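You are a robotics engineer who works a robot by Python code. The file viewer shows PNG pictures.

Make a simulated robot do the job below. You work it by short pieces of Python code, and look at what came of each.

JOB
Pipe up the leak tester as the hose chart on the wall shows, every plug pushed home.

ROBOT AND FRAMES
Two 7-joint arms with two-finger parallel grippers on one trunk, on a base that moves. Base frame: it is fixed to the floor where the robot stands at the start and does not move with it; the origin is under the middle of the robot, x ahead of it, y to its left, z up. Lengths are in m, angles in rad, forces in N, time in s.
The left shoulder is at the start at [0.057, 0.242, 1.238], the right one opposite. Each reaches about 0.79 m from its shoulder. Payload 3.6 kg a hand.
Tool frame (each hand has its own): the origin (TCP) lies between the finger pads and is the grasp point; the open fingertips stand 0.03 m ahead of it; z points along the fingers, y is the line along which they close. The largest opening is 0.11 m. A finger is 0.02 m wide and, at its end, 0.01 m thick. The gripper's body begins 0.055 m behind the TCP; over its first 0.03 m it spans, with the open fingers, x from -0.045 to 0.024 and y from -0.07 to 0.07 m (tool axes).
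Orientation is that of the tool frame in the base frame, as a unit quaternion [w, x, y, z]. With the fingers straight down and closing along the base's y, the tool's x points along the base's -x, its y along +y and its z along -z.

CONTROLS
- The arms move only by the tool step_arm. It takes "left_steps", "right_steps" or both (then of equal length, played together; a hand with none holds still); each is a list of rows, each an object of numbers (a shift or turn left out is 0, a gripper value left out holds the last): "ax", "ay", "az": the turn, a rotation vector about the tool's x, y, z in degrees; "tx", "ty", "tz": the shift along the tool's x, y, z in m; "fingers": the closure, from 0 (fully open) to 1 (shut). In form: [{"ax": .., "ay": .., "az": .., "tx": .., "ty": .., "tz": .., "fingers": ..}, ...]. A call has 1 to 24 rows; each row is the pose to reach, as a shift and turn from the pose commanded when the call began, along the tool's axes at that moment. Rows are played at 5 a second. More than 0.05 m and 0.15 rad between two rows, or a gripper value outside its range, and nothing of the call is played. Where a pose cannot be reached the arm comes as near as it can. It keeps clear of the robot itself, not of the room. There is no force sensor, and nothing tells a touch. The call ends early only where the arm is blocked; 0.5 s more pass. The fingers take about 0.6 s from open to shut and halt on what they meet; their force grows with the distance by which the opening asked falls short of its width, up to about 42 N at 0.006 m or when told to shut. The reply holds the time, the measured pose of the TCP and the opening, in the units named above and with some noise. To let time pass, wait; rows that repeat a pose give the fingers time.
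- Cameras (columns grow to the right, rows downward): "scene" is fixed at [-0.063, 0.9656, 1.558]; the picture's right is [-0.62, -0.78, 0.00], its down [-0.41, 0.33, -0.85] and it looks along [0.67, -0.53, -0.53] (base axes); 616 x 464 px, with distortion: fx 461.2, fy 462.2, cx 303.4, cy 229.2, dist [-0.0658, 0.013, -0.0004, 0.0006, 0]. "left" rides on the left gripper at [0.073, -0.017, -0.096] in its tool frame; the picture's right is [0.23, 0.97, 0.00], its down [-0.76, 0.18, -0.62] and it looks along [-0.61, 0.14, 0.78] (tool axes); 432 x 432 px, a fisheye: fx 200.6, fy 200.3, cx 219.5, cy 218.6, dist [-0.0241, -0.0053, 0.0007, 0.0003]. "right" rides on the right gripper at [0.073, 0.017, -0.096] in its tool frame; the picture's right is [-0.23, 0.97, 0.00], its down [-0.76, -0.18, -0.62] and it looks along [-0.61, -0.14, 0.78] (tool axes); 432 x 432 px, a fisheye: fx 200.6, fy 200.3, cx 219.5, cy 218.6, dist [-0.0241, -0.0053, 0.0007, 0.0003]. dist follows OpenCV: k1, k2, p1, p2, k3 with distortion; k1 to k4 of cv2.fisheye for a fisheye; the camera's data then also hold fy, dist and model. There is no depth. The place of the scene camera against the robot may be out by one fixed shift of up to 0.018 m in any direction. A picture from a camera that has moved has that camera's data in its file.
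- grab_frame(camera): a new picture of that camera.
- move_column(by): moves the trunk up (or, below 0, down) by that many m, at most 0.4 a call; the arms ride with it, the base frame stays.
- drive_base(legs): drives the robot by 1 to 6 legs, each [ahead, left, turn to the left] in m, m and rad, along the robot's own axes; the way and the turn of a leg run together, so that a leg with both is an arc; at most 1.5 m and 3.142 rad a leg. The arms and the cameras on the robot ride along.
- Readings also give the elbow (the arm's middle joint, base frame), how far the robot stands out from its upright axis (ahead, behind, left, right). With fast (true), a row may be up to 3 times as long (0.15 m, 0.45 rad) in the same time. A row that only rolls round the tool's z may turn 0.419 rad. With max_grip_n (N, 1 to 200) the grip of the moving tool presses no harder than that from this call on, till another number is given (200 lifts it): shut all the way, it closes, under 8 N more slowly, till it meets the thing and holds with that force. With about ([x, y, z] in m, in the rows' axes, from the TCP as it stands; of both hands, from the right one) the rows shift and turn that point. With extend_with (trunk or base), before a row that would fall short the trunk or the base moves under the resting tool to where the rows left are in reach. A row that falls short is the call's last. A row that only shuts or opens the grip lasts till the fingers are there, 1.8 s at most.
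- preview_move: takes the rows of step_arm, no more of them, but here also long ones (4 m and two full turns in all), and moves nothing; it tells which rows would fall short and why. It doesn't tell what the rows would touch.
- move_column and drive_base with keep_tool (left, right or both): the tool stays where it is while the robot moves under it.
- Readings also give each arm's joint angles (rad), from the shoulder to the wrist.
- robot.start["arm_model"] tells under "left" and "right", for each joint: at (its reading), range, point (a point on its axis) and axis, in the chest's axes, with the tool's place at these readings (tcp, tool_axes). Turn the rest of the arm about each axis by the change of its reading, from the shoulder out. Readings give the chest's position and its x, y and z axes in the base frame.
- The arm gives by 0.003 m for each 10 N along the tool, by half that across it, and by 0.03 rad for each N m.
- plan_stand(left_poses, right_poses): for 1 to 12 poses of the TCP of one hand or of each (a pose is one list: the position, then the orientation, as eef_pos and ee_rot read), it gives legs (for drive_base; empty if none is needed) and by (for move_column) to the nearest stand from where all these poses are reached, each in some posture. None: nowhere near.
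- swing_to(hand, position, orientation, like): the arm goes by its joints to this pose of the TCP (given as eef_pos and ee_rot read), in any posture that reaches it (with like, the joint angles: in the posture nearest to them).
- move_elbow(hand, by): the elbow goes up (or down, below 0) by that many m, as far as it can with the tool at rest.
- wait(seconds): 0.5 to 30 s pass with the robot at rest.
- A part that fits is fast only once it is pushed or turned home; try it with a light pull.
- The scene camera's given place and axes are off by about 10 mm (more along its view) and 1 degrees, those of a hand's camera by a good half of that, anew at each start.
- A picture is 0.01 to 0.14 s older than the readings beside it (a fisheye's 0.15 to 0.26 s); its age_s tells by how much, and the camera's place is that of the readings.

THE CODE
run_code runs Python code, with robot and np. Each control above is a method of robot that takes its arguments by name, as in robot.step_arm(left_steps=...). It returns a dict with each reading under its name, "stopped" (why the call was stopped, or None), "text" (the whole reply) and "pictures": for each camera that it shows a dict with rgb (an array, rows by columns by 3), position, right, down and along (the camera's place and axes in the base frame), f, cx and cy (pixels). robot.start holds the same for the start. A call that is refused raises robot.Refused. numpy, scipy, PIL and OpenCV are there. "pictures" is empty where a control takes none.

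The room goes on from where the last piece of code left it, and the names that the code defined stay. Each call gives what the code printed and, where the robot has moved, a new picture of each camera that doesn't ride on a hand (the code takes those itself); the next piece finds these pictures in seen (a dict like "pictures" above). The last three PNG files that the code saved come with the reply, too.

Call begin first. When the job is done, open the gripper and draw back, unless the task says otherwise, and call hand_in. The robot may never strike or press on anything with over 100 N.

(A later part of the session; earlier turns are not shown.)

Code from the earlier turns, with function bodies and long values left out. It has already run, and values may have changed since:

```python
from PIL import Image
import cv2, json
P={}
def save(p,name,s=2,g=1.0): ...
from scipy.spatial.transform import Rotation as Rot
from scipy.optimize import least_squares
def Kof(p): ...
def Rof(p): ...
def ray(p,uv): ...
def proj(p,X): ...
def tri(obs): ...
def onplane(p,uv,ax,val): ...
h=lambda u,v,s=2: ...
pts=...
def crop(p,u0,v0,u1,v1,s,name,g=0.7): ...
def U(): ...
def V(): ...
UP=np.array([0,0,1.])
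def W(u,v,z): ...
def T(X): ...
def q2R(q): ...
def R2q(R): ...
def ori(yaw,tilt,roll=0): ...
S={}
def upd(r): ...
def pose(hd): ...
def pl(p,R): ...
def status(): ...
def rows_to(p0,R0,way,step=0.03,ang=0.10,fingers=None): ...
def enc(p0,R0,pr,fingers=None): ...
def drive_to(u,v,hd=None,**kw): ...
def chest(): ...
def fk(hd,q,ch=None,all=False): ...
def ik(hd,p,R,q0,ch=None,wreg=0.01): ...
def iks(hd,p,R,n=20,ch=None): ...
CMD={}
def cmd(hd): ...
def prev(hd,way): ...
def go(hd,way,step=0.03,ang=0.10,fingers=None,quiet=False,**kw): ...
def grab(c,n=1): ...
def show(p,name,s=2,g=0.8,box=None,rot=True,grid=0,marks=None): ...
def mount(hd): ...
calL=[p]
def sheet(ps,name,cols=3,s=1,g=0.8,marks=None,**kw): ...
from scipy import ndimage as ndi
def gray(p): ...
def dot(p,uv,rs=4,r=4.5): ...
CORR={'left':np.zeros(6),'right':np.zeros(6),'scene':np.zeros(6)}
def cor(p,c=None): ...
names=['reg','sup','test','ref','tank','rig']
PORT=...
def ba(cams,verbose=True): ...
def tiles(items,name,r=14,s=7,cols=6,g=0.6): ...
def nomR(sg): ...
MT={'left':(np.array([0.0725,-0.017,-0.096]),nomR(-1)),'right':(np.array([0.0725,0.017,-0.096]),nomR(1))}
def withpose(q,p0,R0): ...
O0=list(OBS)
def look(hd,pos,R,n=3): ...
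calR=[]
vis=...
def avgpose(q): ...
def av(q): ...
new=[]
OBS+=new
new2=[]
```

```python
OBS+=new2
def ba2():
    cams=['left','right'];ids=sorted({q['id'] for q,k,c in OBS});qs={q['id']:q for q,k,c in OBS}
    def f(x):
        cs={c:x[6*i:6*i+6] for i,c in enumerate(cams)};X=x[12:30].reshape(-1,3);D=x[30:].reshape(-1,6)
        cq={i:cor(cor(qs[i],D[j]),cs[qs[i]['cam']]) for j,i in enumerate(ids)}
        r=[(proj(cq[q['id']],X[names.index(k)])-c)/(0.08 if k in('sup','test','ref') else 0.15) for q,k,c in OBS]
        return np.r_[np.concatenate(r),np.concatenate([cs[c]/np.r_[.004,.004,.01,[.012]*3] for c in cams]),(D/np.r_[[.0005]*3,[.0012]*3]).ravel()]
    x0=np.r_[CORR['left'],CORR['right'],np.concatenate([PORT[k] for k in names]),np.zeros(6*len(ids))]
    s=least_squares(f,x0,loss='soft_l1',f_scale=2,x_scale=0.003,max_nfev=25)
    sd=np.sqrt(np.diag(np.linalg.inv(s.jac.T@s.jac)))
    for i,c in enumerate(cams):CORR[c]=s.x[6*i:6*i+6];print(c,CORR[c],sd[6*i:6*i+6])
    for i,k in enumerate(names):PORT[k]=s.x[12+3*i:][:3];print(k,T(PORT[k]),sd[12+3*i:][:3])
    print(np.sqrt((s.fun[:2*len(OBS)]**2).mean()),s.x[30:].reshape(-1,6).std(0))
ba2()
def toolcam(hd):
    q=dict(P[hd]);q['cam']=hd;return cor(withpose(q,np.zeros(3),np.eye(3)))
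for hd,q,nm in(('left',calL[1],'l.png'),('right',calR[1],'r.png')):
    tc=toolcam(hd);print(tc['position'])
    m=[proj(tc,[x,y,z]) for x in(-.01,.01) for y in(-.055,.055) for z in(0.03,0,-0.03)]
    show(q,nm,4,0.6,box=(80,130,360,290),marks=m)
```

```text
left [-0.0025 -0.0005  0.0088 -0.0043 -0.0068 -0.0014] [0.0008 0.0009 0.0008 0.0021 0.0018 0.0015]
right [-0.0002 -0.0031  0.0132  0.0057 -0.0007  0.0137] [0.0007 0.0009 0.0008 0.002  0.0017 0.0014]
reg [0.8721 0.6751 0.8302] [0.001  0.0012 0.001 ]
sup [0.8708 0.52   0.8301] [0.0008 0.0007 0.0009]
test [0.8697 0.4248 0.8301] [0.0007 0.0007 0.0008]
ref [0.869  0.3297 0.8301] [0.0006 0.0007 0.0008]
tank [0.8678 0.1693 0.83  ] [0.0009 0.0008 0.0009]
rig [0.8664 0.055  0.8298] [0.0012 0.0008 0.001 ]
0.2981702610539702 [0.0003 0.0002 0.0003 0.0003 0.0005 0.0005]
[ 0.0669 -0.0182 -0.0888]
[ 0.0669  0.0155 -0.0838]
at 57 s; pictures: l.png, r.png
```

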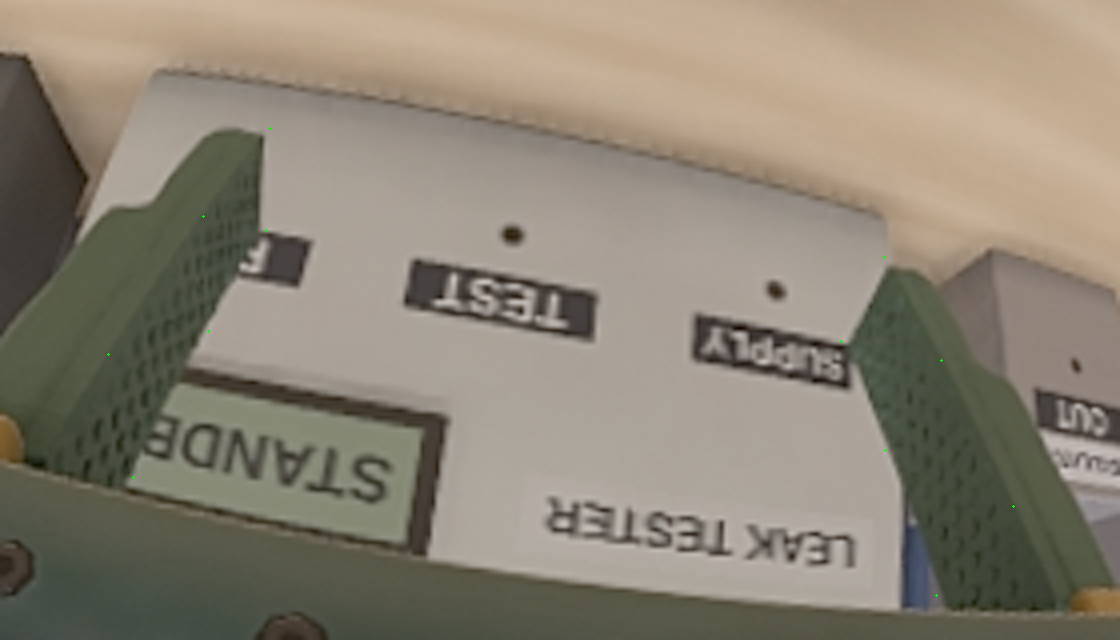

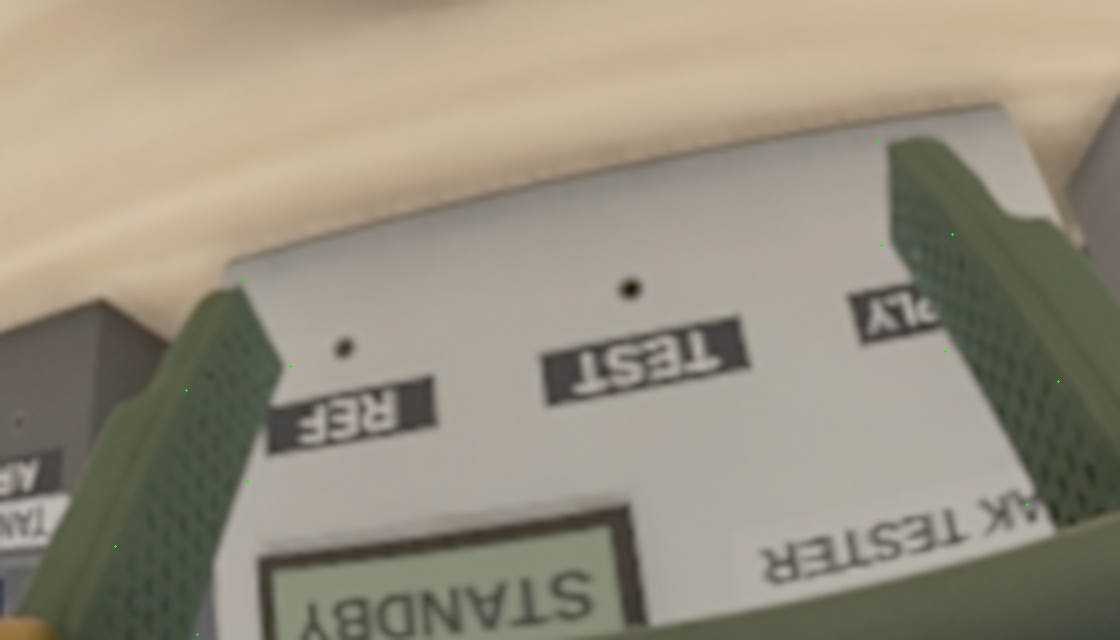

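```python
TH=0.291
for k in names:print(k,T(PORT[k]))
for uv in [(842,252),(1228,330)]:print(T(onplane(P['scene'],h(*uv),2,0.78)))
for uv in [(8,375),(170,560)]:print(T(onplane(cor(dict(P['right'],cam='right')),h(*uv),2,0.78)))
PL=cor(dict(P['left'],cam='left'));PR=cor(dict(P['right'],cam='right'))
for k in ['r1','r2','y1','y2','b1','b2']:
    v=pts[k];print(k,T(tri([(PL,h(*v[1])),(PR,h(*v[2]))])[0]),T(onplane(PL,h(*v[1]),2,0.788)),T(onplane(PR,h(*v[2]),2,0.788)))
for uv in [(108,316),(300,262),(500,243),(780,277)]:print(T(onplane(PL,h(*uv),2,0.78)))
go('right',[(W(0.62,0.08,1.0),ori(0,25)),(W(0.48,0.10,1.08),ori(0,20))])
status()
```

```text
reg [0.866  0.683  0.8302]
sup [0.866  0.5278 0.8301]
test [0.8659 0.4326 0.8301]
ref [0.866  0.3375 0.8301]
tank [0.8662 0.1771 0.83  ]
rig [0.8659 0.0628 0.8298]
[ 1.0195 -1.2515  0.78  ]
[ 0.1433 -1.2853  0.78  ]
[-0.1115 -1.1134  0.78  ]
[ 0.6246 -1.1887  0.78  ]
r1 [0.5368 0.3874 0.7945] [0.5382 0.3892 0.788 ] [0.5416 0.3933 0.788 ]
r2 [0.5797 0.4047 0.7875] [0.5772 0.4045 0.788 ] [0.5817 0.4047 0.788 ]
y1 [0.6902 0.373  0.7921] [0.693 0.374 0.788] [0.6939 0.3766 0.788 ]
y2 [0.7244 0.3599 0.7956] [0.7284 0.3613 0.788 ] [0.7335 0.3669 0.788 ]
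b1 [ 0.555  -0.1359  0.7891] [ 0.5549 -0.1366  0.788 ] [ 0.5561 -0.1361  0.788 ]
b2 [ 0.5799 -0.1344  0.8095] [ 0.5913 -0.1536  0.788 ] [ 0.5933 -0.1378  0.788 ]
[ 0.4351 -0.2812  0.78  ]
[0.4328 0.0831 0.78  ]
[0.4319 0.3239 0.78  ]
[0.4321 0.7763 0.78  ]
right at [0.4783 0.0997 1.0812] err mm [-1.6974 -0.34    1.2   ] deg [ 0.1821 -0.2842 -0.0514] w 0.1099 q [2.342, 1.41, -2.152, 2.515, -2.264, 1.642, -2.512]
left T [0.4848 0.8041 1.0995] z [ 0.3389  0.0032 -0.9408] x [-0.9408 -0.006  -0.3389] w 0.1102 q [0.241, 1.185, 0.269, 2.311, 2.185, -2.347, 1.477] elb [0.2121 0.9371 1.13  ]
right T [0.4783 0.0997 1.0812] z [ 0.3467  0.0027 -0.938 ] x [-0.938   0.0019 -0.3467] w 0.1099 q [2.342, 1.41, -2.152, 2.515, -2.264, 1.642, -2.512] elb [ 0.2528 -0.1451  1.2668]
base [0.1202 0.4019] 0.301 chest [0.1586 0.404  1.2343] [-0.354, 0.409] [0.394, 0.3, 0.61, 0.613] t 59.4
at 59 s; pictures: scene
```

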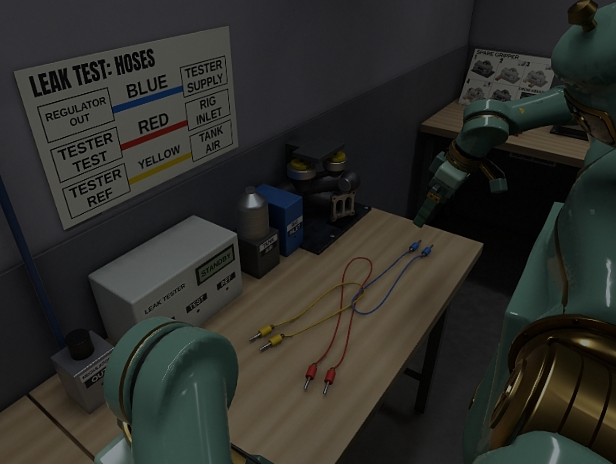

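```python
drive_to(0.12,-0.10);CMD.clear();status()
way=[(W(0.56,0.12,1.0),ori(-30,25)),(W(0.575,-0.10,0.90),ori(-90,30))]
prev('left',way+[(W(0.575,-0.12,0.81),ori(-90,32))])
go('left',way)
bl=[look('left',W(0.575,-0.10,0.90),ori(-90,30)),look('left',W(0.575,-0.14,0.86),ori(-90,5)),look('left',W(0.62,-0.135,0.86),ori(-50,15))]
sheet(bl,'l.png',s=1.3)
```

```text
left T [0.4865 0.3088 1.0999] z [ 0.3388  0.0036 -0.9408] x [-0.9408 -0.008  -0.3389] w 0.1102 q [0.241, 1.185, 0.269, 2.311, 2.185, -2.347, 1.477] elb [0.2132 0.4435 1.1279]
right T [ 0.4806 -0.395   1.0824] z [ 0.344  -0.0022 -0.939 ] x [-0.939  -0.003  -0.3439] w 0.1099 q [2.342, 1.405, -2.15, 2.512, -2.26, 1.648, -2.513] elb [ 0.2552 -0.6365  1.2657]
base [ 0.1174 -0.0942] 0.309 chest [ 0.1589 -0.0934  1.2349] [-0.348, 0.415] [0.394, 0.3, 0.611, 0.612] t 62.9
every row is in reach
left at [ 0.5745 -0.1001  0.9001] err mm [-0.45   -0.0507  0.1   ] deg [ 0.288   0.0567 -0.286 ] w 0.1102 q [0.59, 0.003, -0.534, 1.6, 1.412, -2.091, -0.157]
left at [ 0.5747 -0.1003  0.9   ] err mm [-0.3158 -0.2997  0.    ] deg [ 0.2704  0.0805 -0.1973] w 0.1102 q [0.59, 0.003, -0.534, 1.602, 1.41, -2.091, -0.155]
left at [ 0.5737 -0.1419  0.8587] err mm [-1.2834 -1.8698 -1.3   ] deg [ 0.1377 -0.1986 -0.2206] w 0.1102 q [0.737, -0.173, -0.782, 1.279, 1.178, -2.217, 0.047]
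left at [ 0.6188 -0.1341  0.8589] err mm [-1.25    0.9379 -1.1   ] deg [ 0.0213  0.1314 -0.083 ] w 0.1102 q [0.703, -0.168, -0.67, 1.279, 0.923, -1.932, 0.463]
at 73 s; pictures: scene, l.png
```

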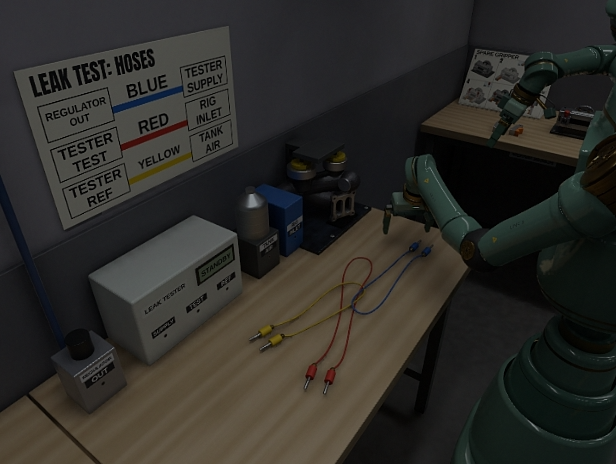

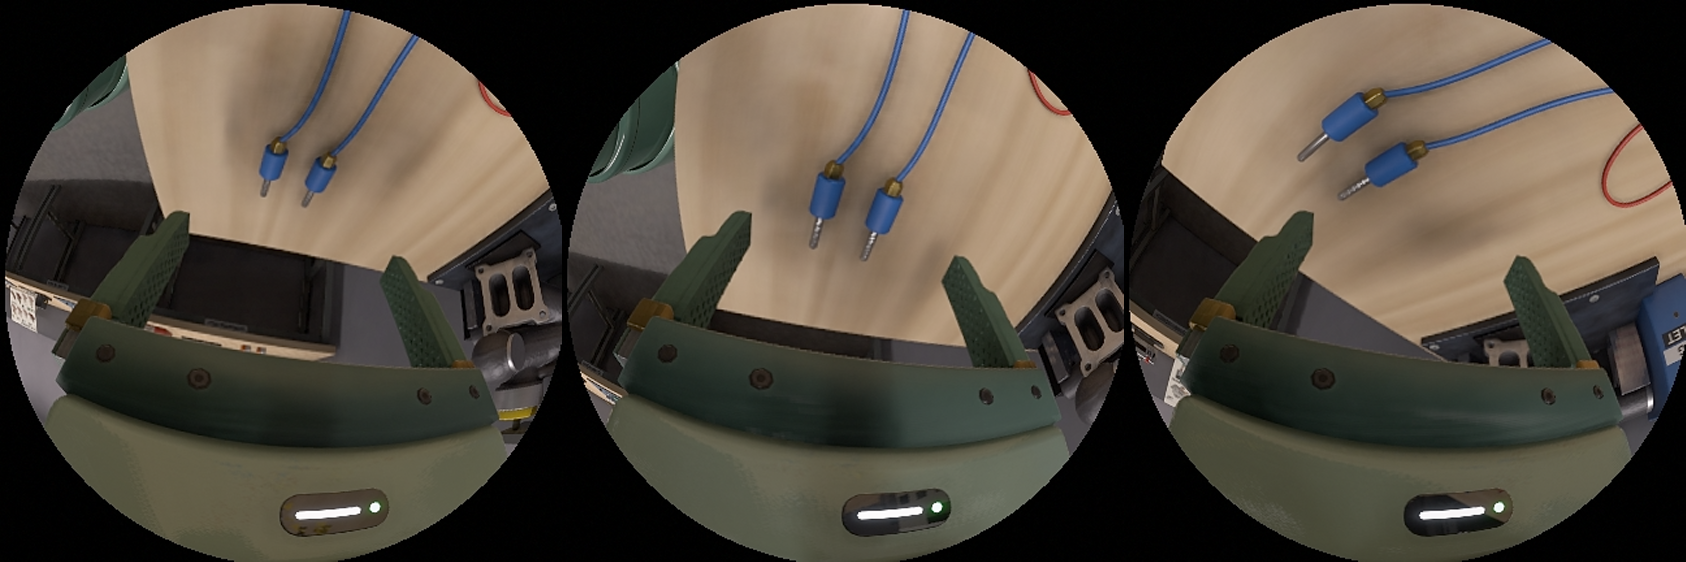

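```python
status()
def C(q): return cor(av(q))
def colmap(q,col):
    im=q['rgb'].astype(float);r,g,b=im[...,0],im[...,1],im[...,2];s=r+g+b+15
    if col=='b':return (b-r)/s
    if col=='r':return (r-1.0*g-0.0*b)/s-(g-b)/s
    if col=='y':return (g-b)/s
def axis_of(yaw,pitch):
    ps=TH+yaw;return np.array([np.cos(ps)*np.cos(pitch),np.sin(ps)*np.cos(pitch),np.sin(pitch)])
def cyl(c,a,s0,s1,r,n=32):
    e1=np.cross(a,[0.1,0.2,1.]);e1/=np.linalg.norm(e1);e2=np.cross(a,e1);t=np.linspace(0,2*np.pi,n,endpoint=False)
    ring=r*(np.outer(np.cos(t),e1)+np.outer(np.sin(t),e2))
    return np.vstack([c+a*s+ring for s in (s0,(s0+s1)/2,s1)])
from scipy.spatial import ConvexHull
def hull(q,X):
    uv=proj(q,X);return uv[ConvexHull(uv).vertices]
def drawplug(q,c,a,name=None,r=30,s=10,g=0.8,ctr=None,extra=None,draw=True):
    uv=proj(q,c+a*0.008) if ctr is None else ctr
    H,Wd=q['rgb'].shape[:2]
    u0=int(np.clip(uv[0]-r,0,Wd-2*r));v0=int(np.clip(uv[1]-r,0,H-2*r))
    im=show(q,None,s,g,box=(u0,v0,u0+2*r,v0+2*r))
    f=lambda x:np.round(((x-[u0,v0]+.5)*s-.5)*16).astype(np.int32)
    if draw:
      for s0,s1,rr in [(-GL/2,GL/2,GR),(GL/2,GL/2+SL,SR)]:
        cv2.polylines(im,[f(hull(q,cyl(c,a,s0,s1,rr)))],True,(0,255,0),1,cv2.LINE_AA,4)
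    if extra is not None:
        for e in extra:cv2.polylines(im,[f(proj(q,e))],True,(255,0,255),1,cv2.LINE_AA,4)
    if name:Image.fromarray(im).save(name)
    return im
def mosaic(ims,name,cols=3):
    ims=list(ims)
    while len(ims)%cols:ims.append(0*ims[0])
    Image.fromarray(np.vstack([np.hstack(ims[i:i+cols]) for i in range(0,len(ims),cols)])).save(name)
GL,GR,SL,SR=0.026,0.009,0.025,0.003
ims=[]
for c in(W(0.555,-0.136,0.789),W(0.593,-0.138,0.789)):
    for q in bl:ims.append(drawplug(C(q),c,axis_of(-np.pi/2,0),r=40,s=6))
mosaic(ims,'a.png')
```

```text
left T [ 0.6195 -0.1358  0.8591] z [ 0.162  -0.1972 -0.9669] x [-0.6193  0.7425 -0.2552] w 0.1102 q [0.705, -0.168, -0.672, 1.276, 0.922, -1.93, 0.461] elb [0.3654 0.0828 0.9928]
right T [ 0.4819 -0.3959  1.081 ] z [ 0.3442 -0.0002 -0.9389] x [-0.9389 -0.0026 -0.3442] w 0.1099 q [2.342, 1.405, -2.15, 2.512, -2.26, 1.648, -2.513] elb [ 0.2552 -0.6365  1.2657]
base [ 0.1175 -0.0941] 0.309 chest [ 0.1591 -0.0933  1.2349] [-0.348, 0.415] [0.56, 0.3, 0.303, 0.613] t 72.7
at 73 s; pictures: a.png
```

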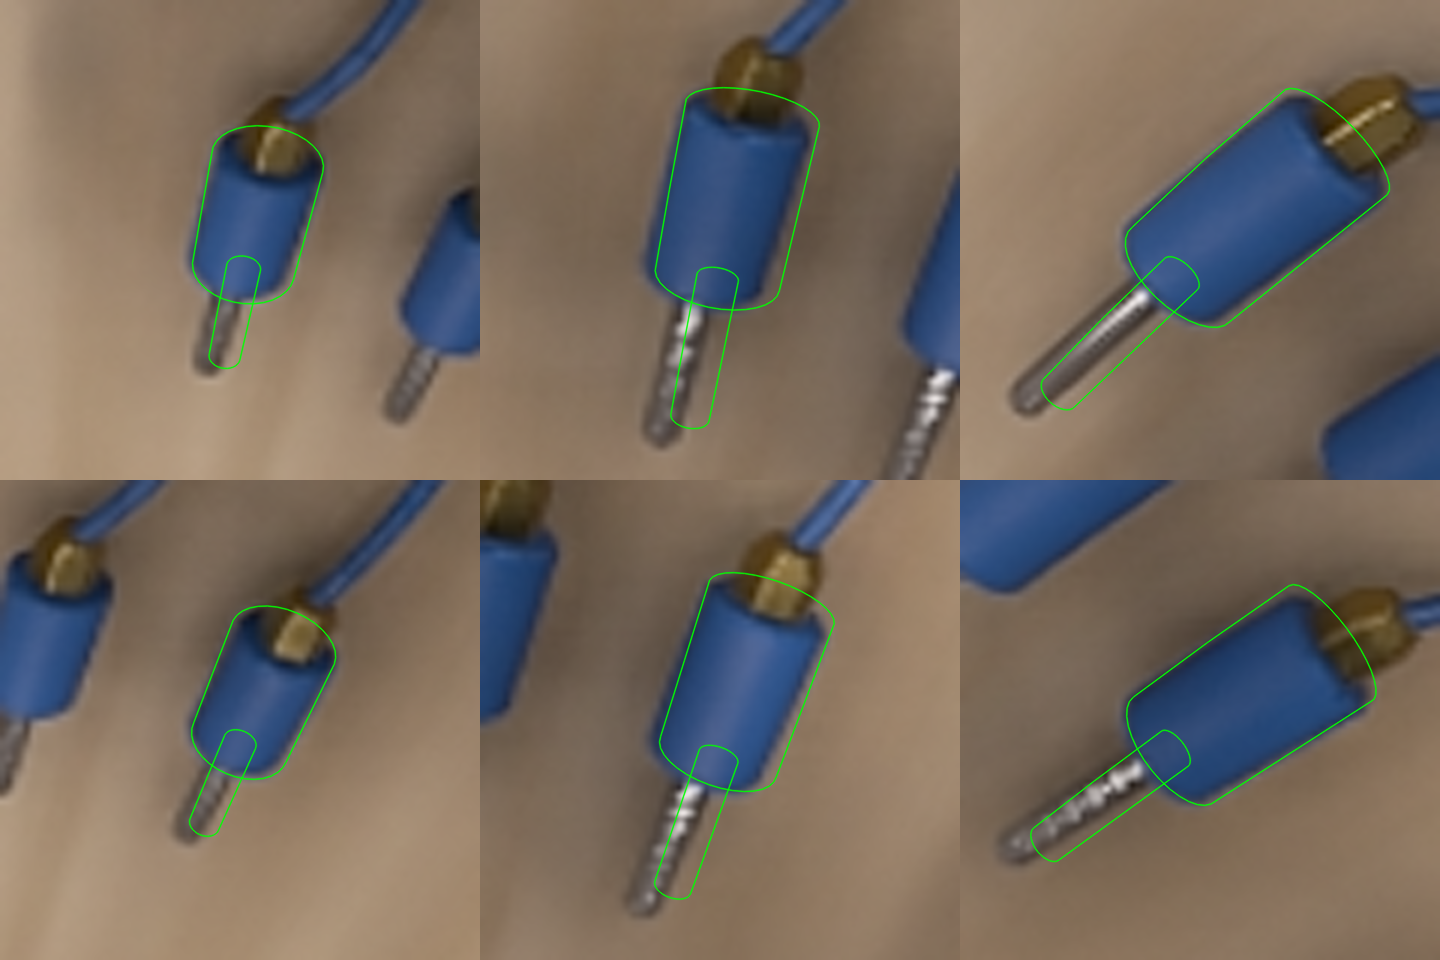

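```python
def tile2px(q,c,a,xy,r=40,s=6,ctr=None):
    uv=proj(q,c+a*0.008) if ctr is None else ctr
    H,Wd=q['rgb'].shape[:2]
    u0=int(np.clip(uv[0]-r,0,Wd-2*r));v0=int(np.clip(uv[1]-r,0,H-2*r))
    x,y=xy[0]%(2*r*s),xy[1]%(2*r*s)
    return np.array([u0+(x+.5)/s-.5,v0+(y+.5)/s-.5])
def sdist(H,pts_):
    e=np.roll(H,-1,0)-H;n=np.stack([e[:,1],-e[:,0]],1);n/=np.linalg.norm(n,axis=1)[:,None]
    return np.max(np.einsum('ijk,jk->ij',pts_[:,None]-H[None],n),1)
def chroma(q,col):
    im=q['rgb'].astype(float);r,g,b=im[...,0],im[...,1],im[...,2]
    return {'b':b-r,'r':r-2*g+b,'y':(r+g)/2-b-(r-g)*0.8}[col]
def edges(q,c,a,col,rng=3.5,L=None,R=None):
    L=GL if L is None else L;R=GR if R is None else R
    H=hull(q,cyl(c,a,-L/2,L/2,R));m=chroma(q,col);out=[]
    Hc=np.vstack([H,H[:1]]);d=np.r_[0,np.cumsum(np.linalg.norm(np.diff(Hc,axis=0),axis=1))]
    at=lambda s:np.array([np.interp(s%d[-1],d,Hc[:,0]),np.interp(s%d[-1],d,Hc[:,1])])
    rear=proj(q,c-a*(L/2+0.005));rr=np.linalg.norm(proj(q,c+0.007*Rof(q)[:,0])-proj(q,c))
    for s in np.arange(0,d[-1],1.0):
        p0=at(s)
        if np.linalg.norm(p0-rear)<rr*1.35:continue
        t=at(s+1)-at(s-1);n=np.array([t[1],-t[0]])/np.linalg.norm(t)
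        ts=np.arange(-rng-1.5,rng+1.51,0.1);xy=p0+ts[:,None]*n
        v=ndi.map_coordinates(m,[xy[:,1],xy[:,0]],order=1);gq=-np.gradient(ndi.gaussian_filter1d(v,5))
        gq[:15]=0;gq[-15:]=0;i=np.argmax(gq)
        if gq[i]*10>5 and 15<i<len(ts)-16:
            w=np.clip(gq-0.5*gq[i],0,None)*(abs(np.arange(len(ts))-i)<15);out.append((w[:,None]*xy).sum(0)/w.sum())
    return np.array(out).reshape(-1,2)
def fitplug(qs,c,yaw,pitch,col,tips=None,free=False,zfix=None,its=3,quiet=False):
    x=np.r_[c,yaw,pitch,GL,GR,SL];x00=x.copy()
    for it in range(its):
        E=[edges(q,x[:3],axis_of(x[3],x[4]),col,4 if it==0 else 2,x[5],x[6]) for q in qs]
        def f(x):
            a=axis_of(x[3],x[4]);r=[]
            for i,(q,e) in enumerate(zip(qs,E)):
                if len(e):r.append(sdist(hull(q,cyl(x[:3],a,-x[5]/2,x[5]/2,x[6])),e)/0.6)
                if tips is not None and tips[i] is not None:r.append((proj(q,x[:3]+a*(x[5]/2+x[7]-SR))-tips[i])/0.15)
            r.append((x[5:]-x00[5:])/(0.01 if free else 0.00005))
            if zfix is not None:r.append([(x[2]-zfix)/0.0001,x[4]/0.002])
            return np.concatenate(r)
        s=least_squares(f,x,loss='soft_l1',f_scale=0.7,x_scale=[.001]*3+[.03,.03]+[.001]*3,diff_step=1e-5);x=s.x
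    if not quiet:print('c',T(x[:3]),'yaw',np.degrees(x[3]).round(1),'pitch',np.degrees(x[4]).round(1),'L,R,SL',x[5:],'n',[len(e) for e in E],'res',np.median(abs(s.fun))*0.6)
    return x
a0=axis_of(-np.pi/2,0);ims=[];FB=[]
for c,tp in((W(0.555,-0.136,0.789),[(209,360),(661,429),(1029,397)]),(W(0.593,-0.138,0.789),[(188,828),(643,900),(1017,845)])):
    qs=[C(q) for q in bl];tips=[tile2px(q,c,a0,t) for q,t in zip(qs,tp)]
    x=fitplug(qs,c,-np.pi/2,0,'b',tips,free=True);FB.append(x)
    print(T(tri(list(zip(qs,tips)))[0]),tri(list(zip(qs,tips)))[1])
GL,GR,SL=np.mean(FB,0)[5:]
for x in FB:
    for q in qs:ims.append(drawplug(q,x[:3],axis_of(x[3],x[4]),r=40,s=6))
mosaic(ims,'a.png')
```

```text
c [ 0.555  -0.1175  0.7896] yaw -92.5 pitch -3.5 L,R,SL [0.0649 0.0085 0.0329] n [58, 82, 94] res 0.33197119272477976
[ 0.5518 -0.1796  0.7859] [array([-0.3,  0. ]), array([0.9, 0.3]), array([-0.3, -0.6])]
c [ 0.5917 -0.1374  0.7929] yaw -90.8 pitch -9.1 L,R,SL [0.0251 0.0084 0.0356] n [54, 77, 88] res 0.35095140804146346
[ 0.5906 -0.1814  0.7865] [array([-0.3,  0. ]), array([0.9, 0. ]), array([-0.5, -0.4])]
at 73 s; pictures: a.png
```

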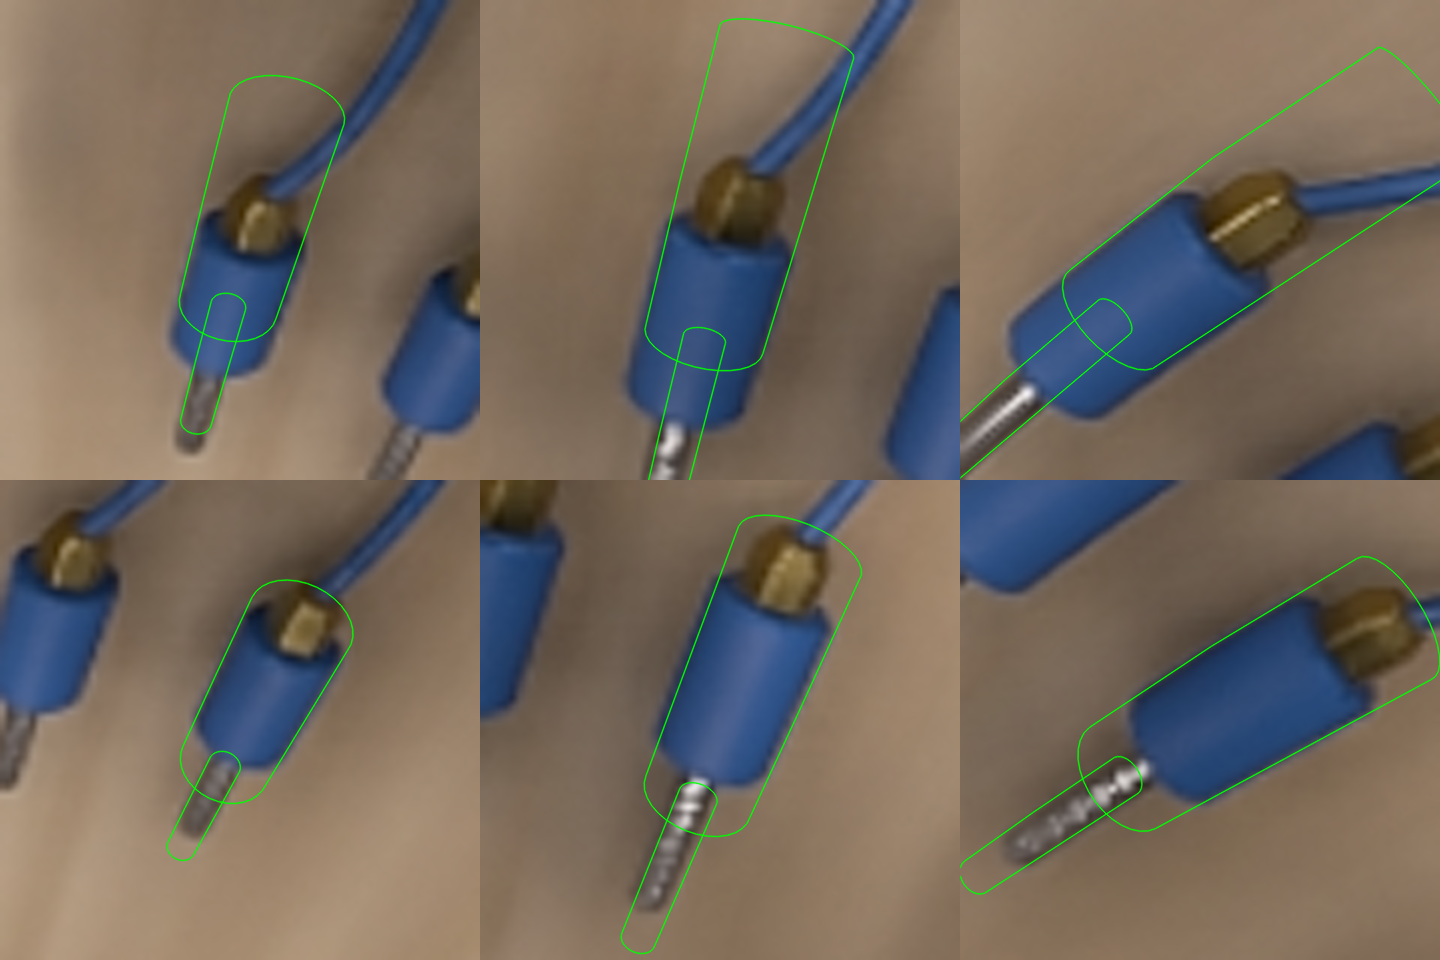

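```python
def edges(q,c,a,col,rng=3.5,L=None,R=None,occ=None):
    L=GL if L is None else L;R=GR if R is None else R
    H=hull(q,cyl(c,a,-L/2,L/2,R));m=chroma(q,col);out=[]
    Hc=np.vstack([H,H[:1]]);d=np.r_[0,np.cumsum(np.linalg.norm(np.diff(Hc,axis=0),axis=1))]
    at=lambda s:np.array([np.interp(s%d[-1],d,Hc[:,0]),np.interp(s%d[-1],d,Hc[:,1])])
    HF=hull(q,cyl(c,a,-L/2-0.009,-L/2,0.0058))
    for s in np.arange(0,d[-1],1.0):
        p0=at(s)
        if sdist(HF,p0[None])[0]<0.5:continue
        if occ is not None and any(sdist(o,p0[None])[0]<0.5 for o in occ):continue
        t=at(s+1)-at(s-1);n=np.array([t[1],-t[0]])/np.linalg.norm(t)
        ts=np.arange(-rng-1.5,rng+1.51,0.1);xy=p0+ts[:,None]*n
        v=ndi.map_coordinates(m,[xy[:,1],xy[:,0]],order=1);gq=-np.gradient(ndi.gaussian_filter1d(v,5))
        gq[:15]=0;gq[-15:]=0;i=np.argmax(gq)
        if gq[i]*10>5 and 15<i<len(ts)-16:
            w=np.clip(gq-0.5*gq[i],0,None)*(abs(np.arange(len(ts))-i)<15);out.append((w[:,None]*xy).sum(0)/w.sum())
    return np.array(out).reshape(-1,2)
GL,GR,SL=0.025,0.0085,0.033
bl.append(look('left',W(0.62,-0.15,0.86),ori(-5,20)))
bl.append(look('left',W(0.59,-0.15,0.86),ori(-5,0)))
qs=[C(q) for q in bl];ims=[]
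for c in(W(0.554,-0.137,0.789),W(0.592,-0.138,0.789)):
    x=fitplug(qs,c,-np.pi/2,0,'b',None,free=True)
    for q in qs[2:]:ims.append(drawplug(q,x[:3],axis_of(x[3],x[4]),r=48,s=5))
mosaic(ims,'a.png')
```

```text
left at [ 0.6193 -0.1502  0.858 ] err mm [-0.6583 -0.2108 -2.    ] deg [ 0.0577  0.0809 -0.0115] w 0.1102 q [0.656, -0.251, -0.744, 1.271, 0.592, -1.902, 1.292]
left at [ 0.5885 -0.1503  0.8602] err mm [-1.4716 -0.2727  0.2   ] deg [-0.2466 -0.0694  0.0331] w 0.1102 q [0.803, -0.262, -0.768, 1.107, 1.1, -2.215, 1.503]
c [ 0.5539 -0.1354  0.7905] yaw -92.7 pitch -6.0 L,R,SL [0.0257 0.0085 0.033 ] n [66, 88, 102, 116, 92] res 0.4280165992542573
c [ 0.5919 -0.1379  0.7906] yaw -91.5 pitch -5.1 L,R,SL [0.0256 0.0085 0.033 ] n [65, 85, 96, 102, 85] res 0.38526428232183924
at 77 s; pictures: scene, a.png
```

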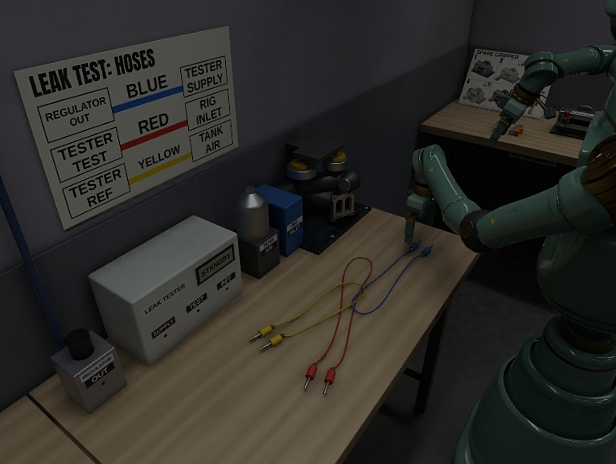

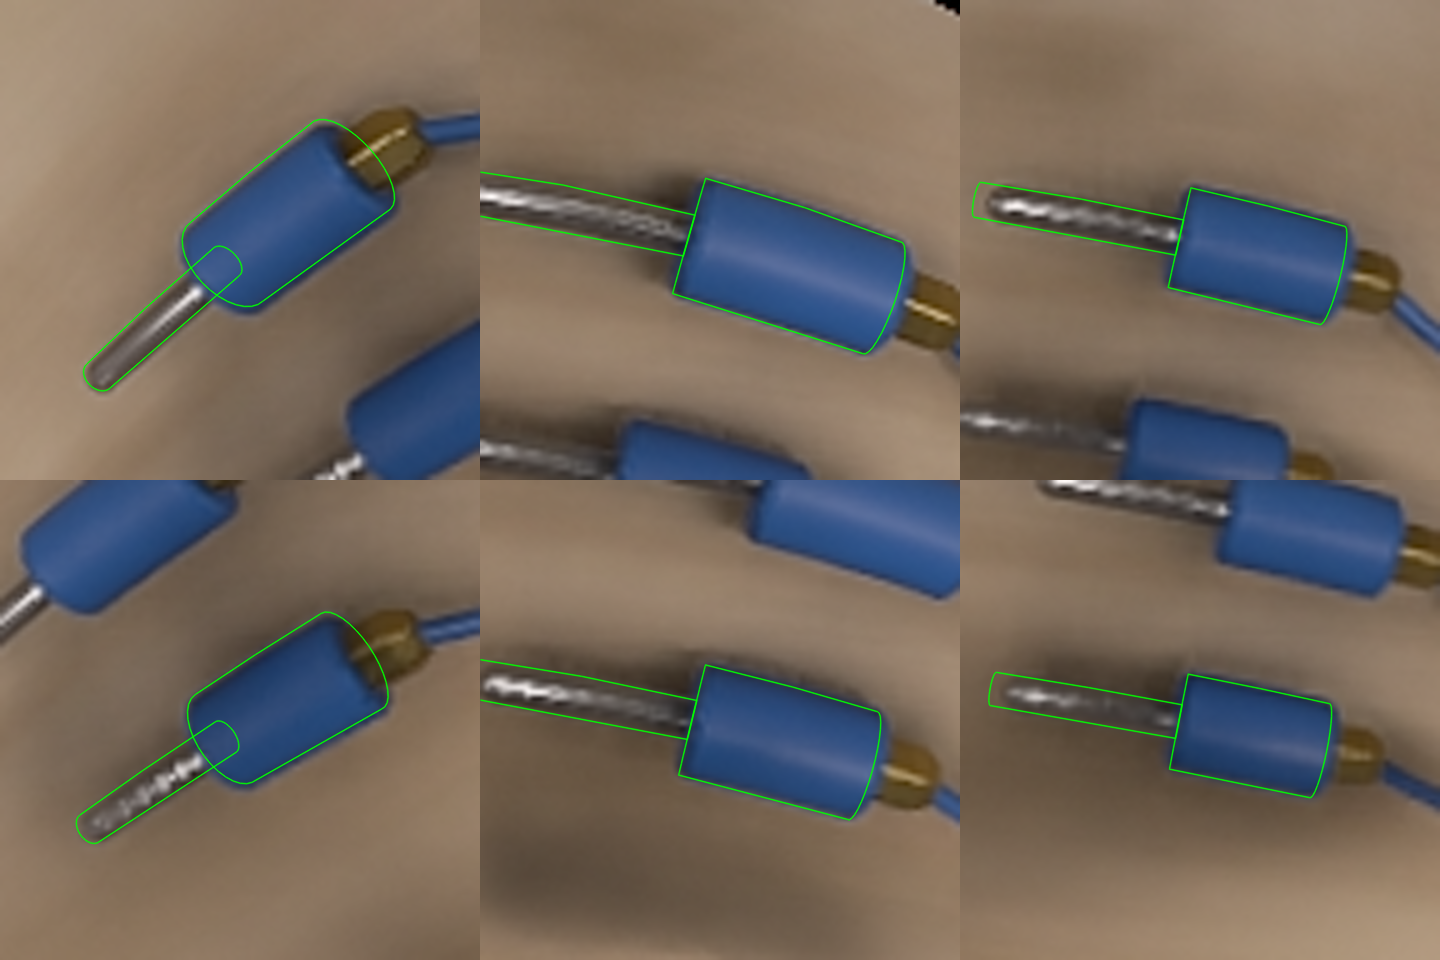

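```python
def onface(q,uv,u=0.866):
    d=ray(q,uv);return q['position']+d*(u-q['position']@U())/(d@U())
for q,uvs in((calL[1],[(160,70),(500,120),(880,213)]),(calR[1],[(228,262),(600,165),(995,103)])):
    for x,y in uvs:print(T(onface(C(q),(80+(x+.5)/4-.5,130+(y+.5)/4-.5))))
GL,GR,SL,SR=0.026,0.0087,0.032,0.0029
def grip(hd,f,n=4,**kw):
    p0,R0=cmd(hd)
    r=upd(robot.step_arm(**{hd+'_steps':[dict(fingers=float(f))]*n},**kw));print(hd,'w',S[hd+'_width'],r['stopped']);return r
go('left',(W(0.59,-0.125,0.87),ori(-91.5,27)))
r=upd(robot.move_elbow(hand='left',by=0.1));print(r['stopped'])
grip('left',0.745)
q=look('left',W(0.592,-0.125,0.85),ori(-91.5,27));status()
tc=toolcam('left');w=S['left_width']/2
show(q,'l.png',5,0.6,box=(120,100,320,280),grid=10,marks=[proj(tc,[x,y,z]) for x in(-.01,.01) for y in(-w,w) for z in(0.03,0)])
```

```text
[0.866  0.2881 0.7841]
[0.866  0.421  0.7832]
[0.866  0.5764 0.7827]
[0.866  0.2886 0.7841]
[0.866  0.4308 0.7821]
[0.866  0.5759 0.7836]
left at [ 0.5874 -0.1265  0.8699] err mm [-2.5839 -1.4521 -0.1   ] deg [ 0.1827 -0.0888 -0.4483] w 0.1102 q [0.759, 0.079, -0.819, 1.41, 1.407, -1.78, -0.227]
None
left w 0.0274 None
left at [ 0.5917 -0.1262  0.8503] err mm [-0.3217 -1.1628  0.3   ] deg [ 0.3004  0.0296 -0.2405] w 0.0274 q [1.159, 0.246, -1.503, 1.344, 1.667, -1.169, -0.269]
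left T [ 0.5905 -0.1263  0.8495] z [-0.0142 -0.4491 -0.8934] x [ 0.0268  0.893  -0.4493] w 0.0274 q [1.159, 0.248, -1.504, 1.346, 1.665, -1.169, -0.267] elb [0.4453 0.1999 1.081 ]
right T [ 0.4819 -0.3958  1.0811] z [ 0.3442 -0.0002 -0.9389] x [-0.9389 -0.0026 -0.3442] w 0.1099 q [2.34, 1.405, -2.152, 2.512, -2.262, 1.646, -2.513] elb [ 0.2567 -0.638   1.2651]
base [ 0.1175 -0.0941] 0.309 chest [ 0.1599 -0.0943  1.2351] [-0.348, 0.415] [0.529, 0.3, 0.355, 0.612] t 85.2
at 85 s; pictures: scene, l.png
```

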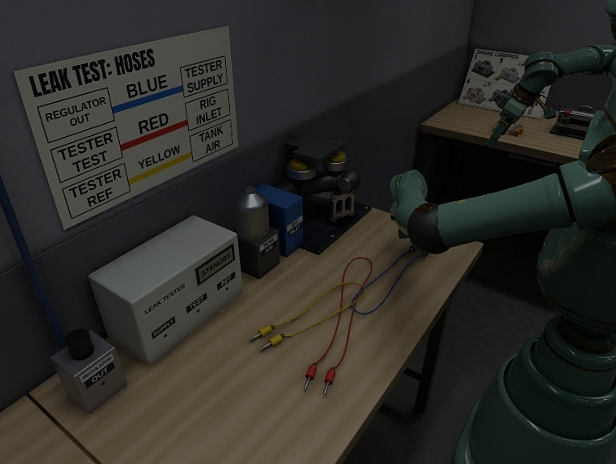

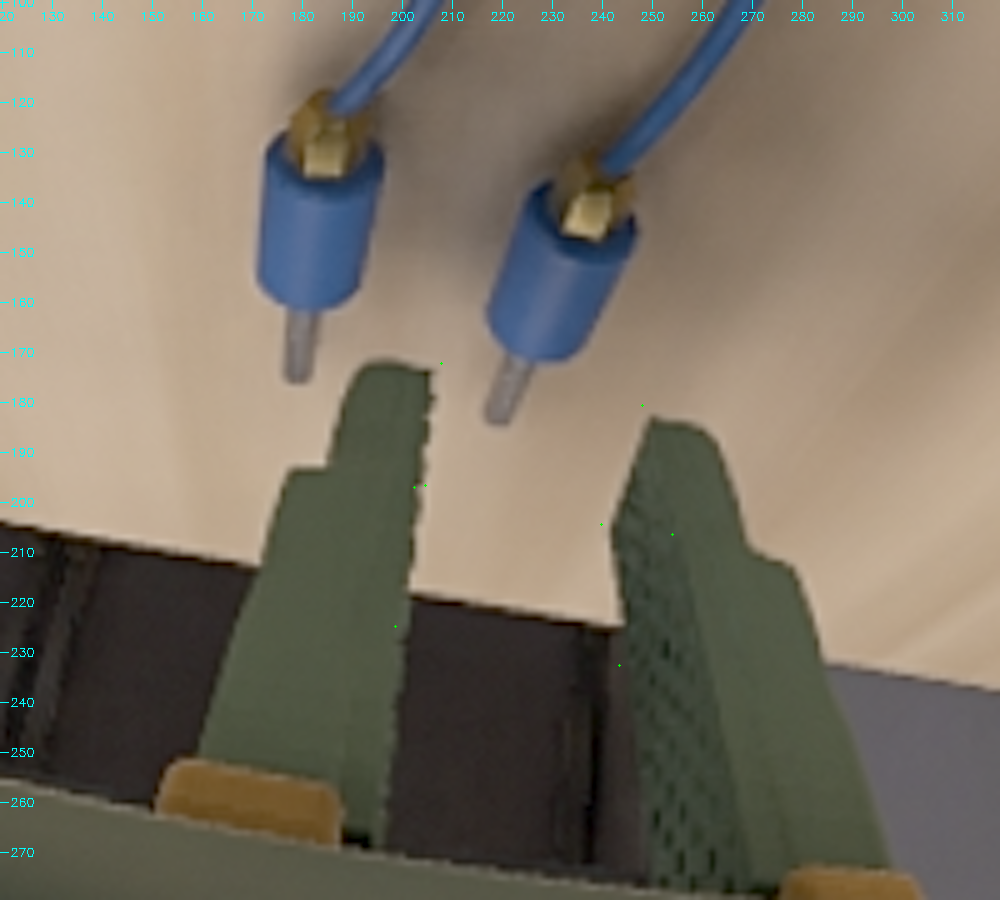

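```python
ZT=0.783
def grasp_pose(c,yawd,tilt=27,front=0.009,clear=0.001):
    a=np.radians(tilt);f=axis_of(np.radians(yawd),0)
    p=np.array(c,float)+f*(front-(0.028*np.sin(a)+0.01*np.cos(a)));p[2]=ZT+clear+0.029*np.cos(a)+0.01*np.sin(a)
    return p,ori(yawd,tilt)
x=fitplug([C(q)],W(0.5919,-0.1379,0.7906),np.radians(-91.5),0,'b',zfix=0.7906)
gp,gR=grasp_pose(W(0.5919,-0.1379,0.7906),-91.5);print(T(gp))
go('left',(gp+0.012*UP,gR),step=0.01)
q1=look('left',gp+0.002*UP,gR)
show(q1,'l.png',6,0.6,box=(140,120,300,280),grid=10)
drawplug(C(q1),W(0.5919,-0.1379,0.7906),axis_of(np.radians(-91.5),np.radians(-5)),'a.png',r=50,s=8)
```

```text
c [ 0.5927 -0.1371  0.7906] yaw -93.3 pitch -0.0 L,R,SL [0.026  0.0087 0.032 ] n [87] res 0.11278696974217706
[ 0.5922 -0.1253  0.8144]
left at [ 0.591  -0.1263  0.827 ] err mm [-1.213  -0.9955  0.6209] deg [ 0.3004  0.0296 -0.2405] w 0.0274 q [1.117, 0.223, -1.503, 1.279, 1.642, -1.133, -0.326]
left at [ 0.591  -0.1244  0.8162] err mm [-1.2713  0.9009 -0.1791] deg [ 0.1946 -0.014  -0.1358] w 0.0274 q [1.098, 0.215, -1.501, 1.25, 1.635, -1.117, -0.358]
at 87 s; pictures: scene, l.png, a.png
```

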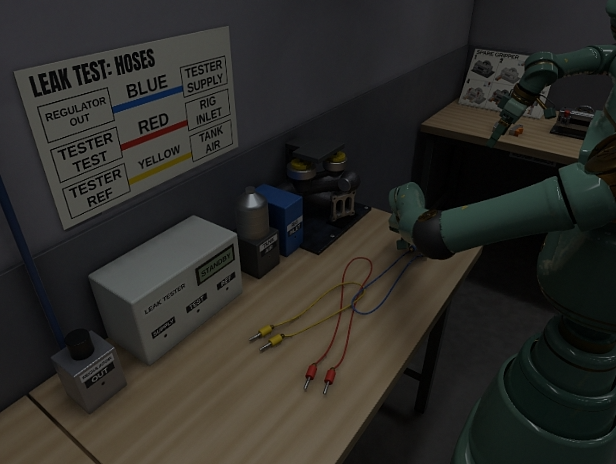

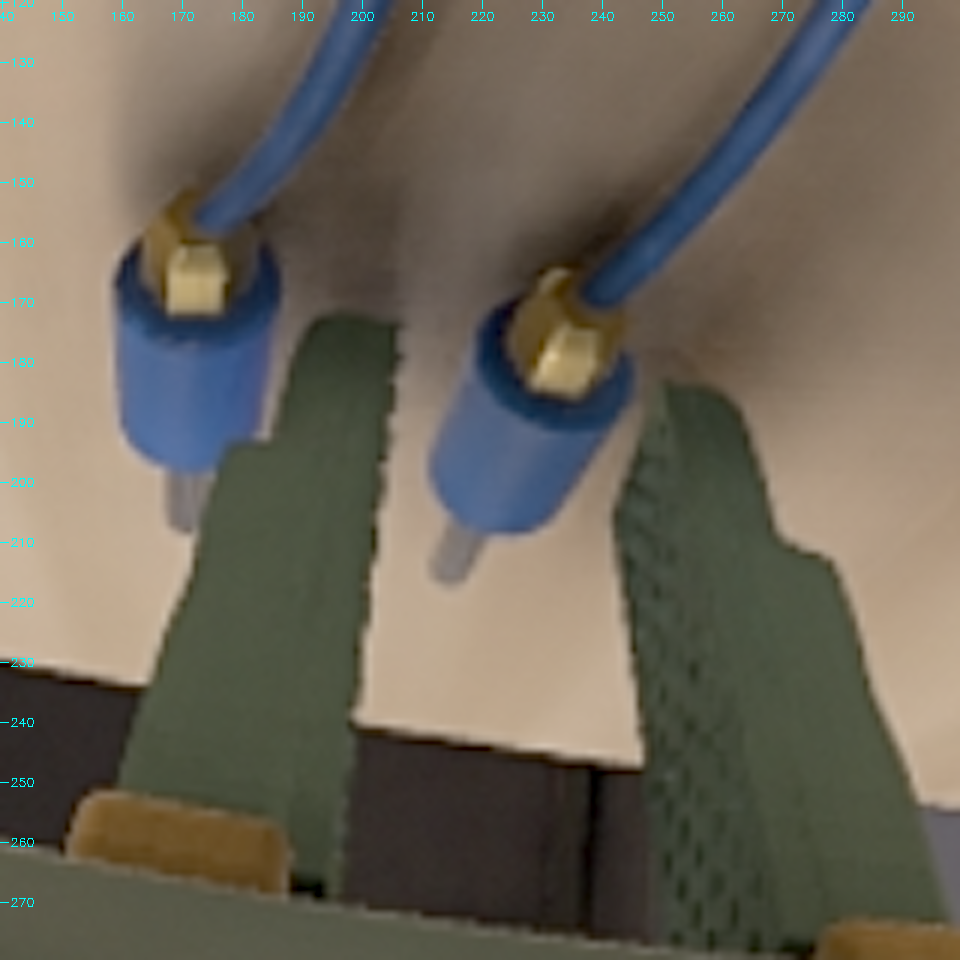

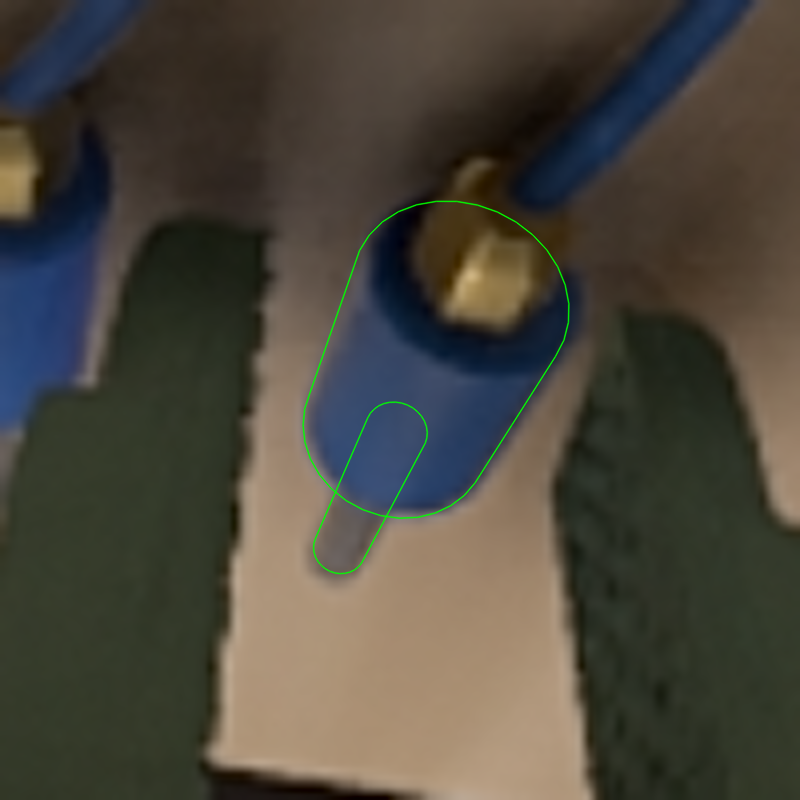

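```python
go('left',(gp+0.0015*U(),gR))
grip('left',1.0)
q2=grab('left',2)
go('left',(gp+0.0015*U()+0.04*UP,gR),step=0.01);upd(robot.wait(seconds=0.6))
q3=grab('left',3);print(S['left_width'])
mosaic([show(z,None,5,0.6,box=(160,130,290,260),grid=10) for z in(q2,q3)],'l.png',2)
```

```text
left at [ 0.5929 -0.1251  0.8129] err mm [-0.7883  0.2026 -1.4791] deg [ 0.3004  0.0296 -0.2405] w 0.0274 q [1.096, 0.208, -1.499, 1.23, 1.639, -1.115, -0.37]
left w 0.0164 None
left at [ 0.5935 -0.1248  0.8525] err mm [-0.1946  0.4424 -1.8791] deg [ 0.2849  0.0513 -0.1521] w 0.0164 q [1.178, 0.248, -1.515, 1.346, 1.684, -1.168, -0.265]
0.0164
at 91 s; pictures: scene, l.png
```

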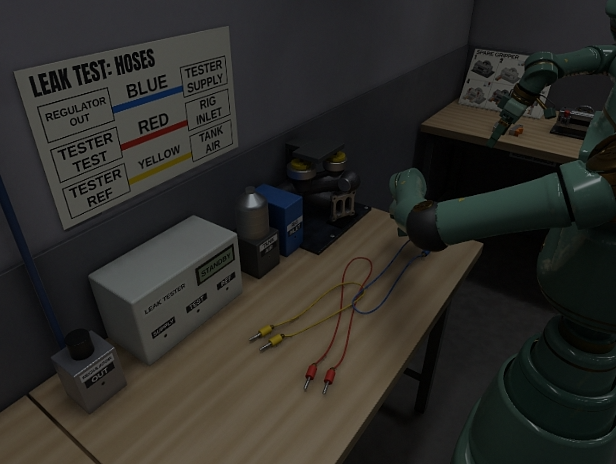

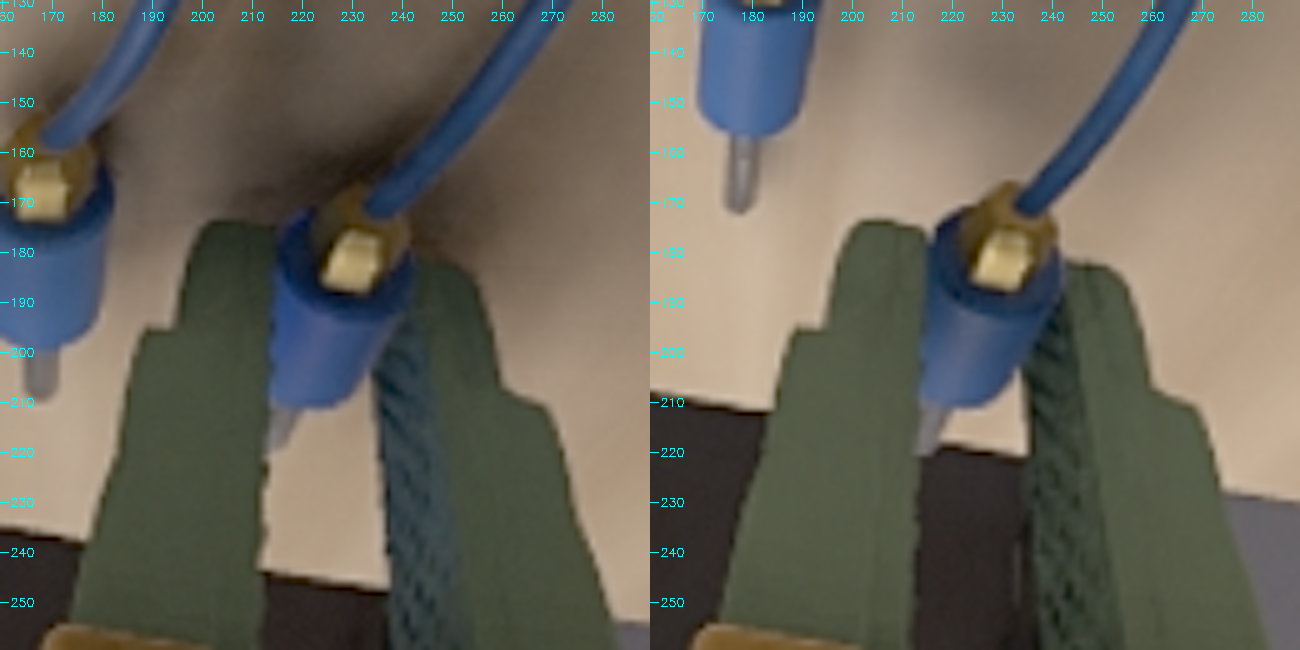

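```python
way=[(W(0.60,-0.10,0.96),ori(-85,27)),(W(0.62,0.08,1.02),ori(-45,30)),(W(0.60,0.24,1.02),ori(-10,30))]
prev('left',way);go('left',way,step=0.02,ang=0.07)
way=[(W(0.52,-0.25,1.0),ori(-40,25)),(W(0.554,-0.125,0.90),ori(-92,27))]
prev('right',way+[(W(0.554,-0.125,0.81),ori(-92,27))])
status()
for o in iks('right',W(0.554,-0.125,0.815),ori(-92,27))[:8]:print(o)
```

```text
every row is in reach
left at [0.6002 0.2389 1.0194] err mm [ 0.1894 -1.0547 -0.6   ] deg [-0.0684 -0.0631 -0.2758] w 0.0163 q [1.421, 1.285, -1.438, 2.098, 1.473, -1.285, 1.07]
every row is in reach
left T [0.6002 0.2389 1.0194] z [ 0.4929 -0.0902 -0.8654] x [-0.8516  0.1539 -0.5011] w 0.0163 q [1.421, 1.285, -1.438, 2.098, 1.473, -1.285, 1.07] elb [0.2836 0.4423 1.2031]
right T [ 0.4818 -0.3958  1.0811] z [ 0.3442 -0.0002 -0.9389] x [-0.9389 -0.0026 -0.3442] w 0.1099 q [2.346, 1.405, -2.149, 2.513, -2.257, 1.653, -2.517] elb [ 0.2564 -0.6414  1.2657]
base [ 0.1175 -0.0941] 0.309 chest [ 0.16   -0.0928  1.2336] [-0.348, 0.415] [0.51, 0.3, 0.6, 0.612] t 97.2
(np.float64(0.2698351112572933), array([ 1.4476, -0.1316, -2.1566,  1.1374, -2.1767,  1.731 , -0.6865]), array([ 0.4761, -0.2652,  1.1456]))
(np.float64(0.20418357165350812), array([ 1.5323, -0.1972, -2.3184,  1.1375, -1.9425,  1.5804, -0.6241]), array([ 0.4772, -0.2481,  1.1677]))
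(np.float64(0.18535116507931493), array([ 0.7547, -0.131 , -0.9879,  1.1365,  2.1953,  2.677 , -1.7801]), array([ 0.379 , -0.2667,  0.9968]))
(np.float64(0.16266981446585582), array([ 0.6697, -0.1966, -0.8252,  1.1365,  1.1065, -2.6997, -2.7707]), array([ 0.359 , -0.25  ,  0.9866]))
(np.float64(0.09833423456539325), array([ 0.6078, -0.2601, -0.6944,  1.1367,  0.8928, -2.6653, -2.9036]), array([ 0.3431, -0.2339,  0.9818]))
(np.float64(0.07312026130135463), array([ 1.6131, -0.2839, -2.4925,  1.1375, -1.6866,  1.4228, -0.5889]), array([ 0.4737, -0.2259,  1.1889]))
(np.float64(0.010000062474330884), array([ 0.5174, -0.3914, -0.4635,  1.1364,  1.6011,  2.5153, -2.0468]), array([ 0.3176, -0.2014,  0.9819]))
(np.float64(0.010000000068821624), array([ 0.9704, -0.0402, -1.359 ,  1.1367,  2.8523,  2.445 , -1.3462]), array([ 0.422, -0.29 ,  1.034]))
at 97 s; pictures: scene
```

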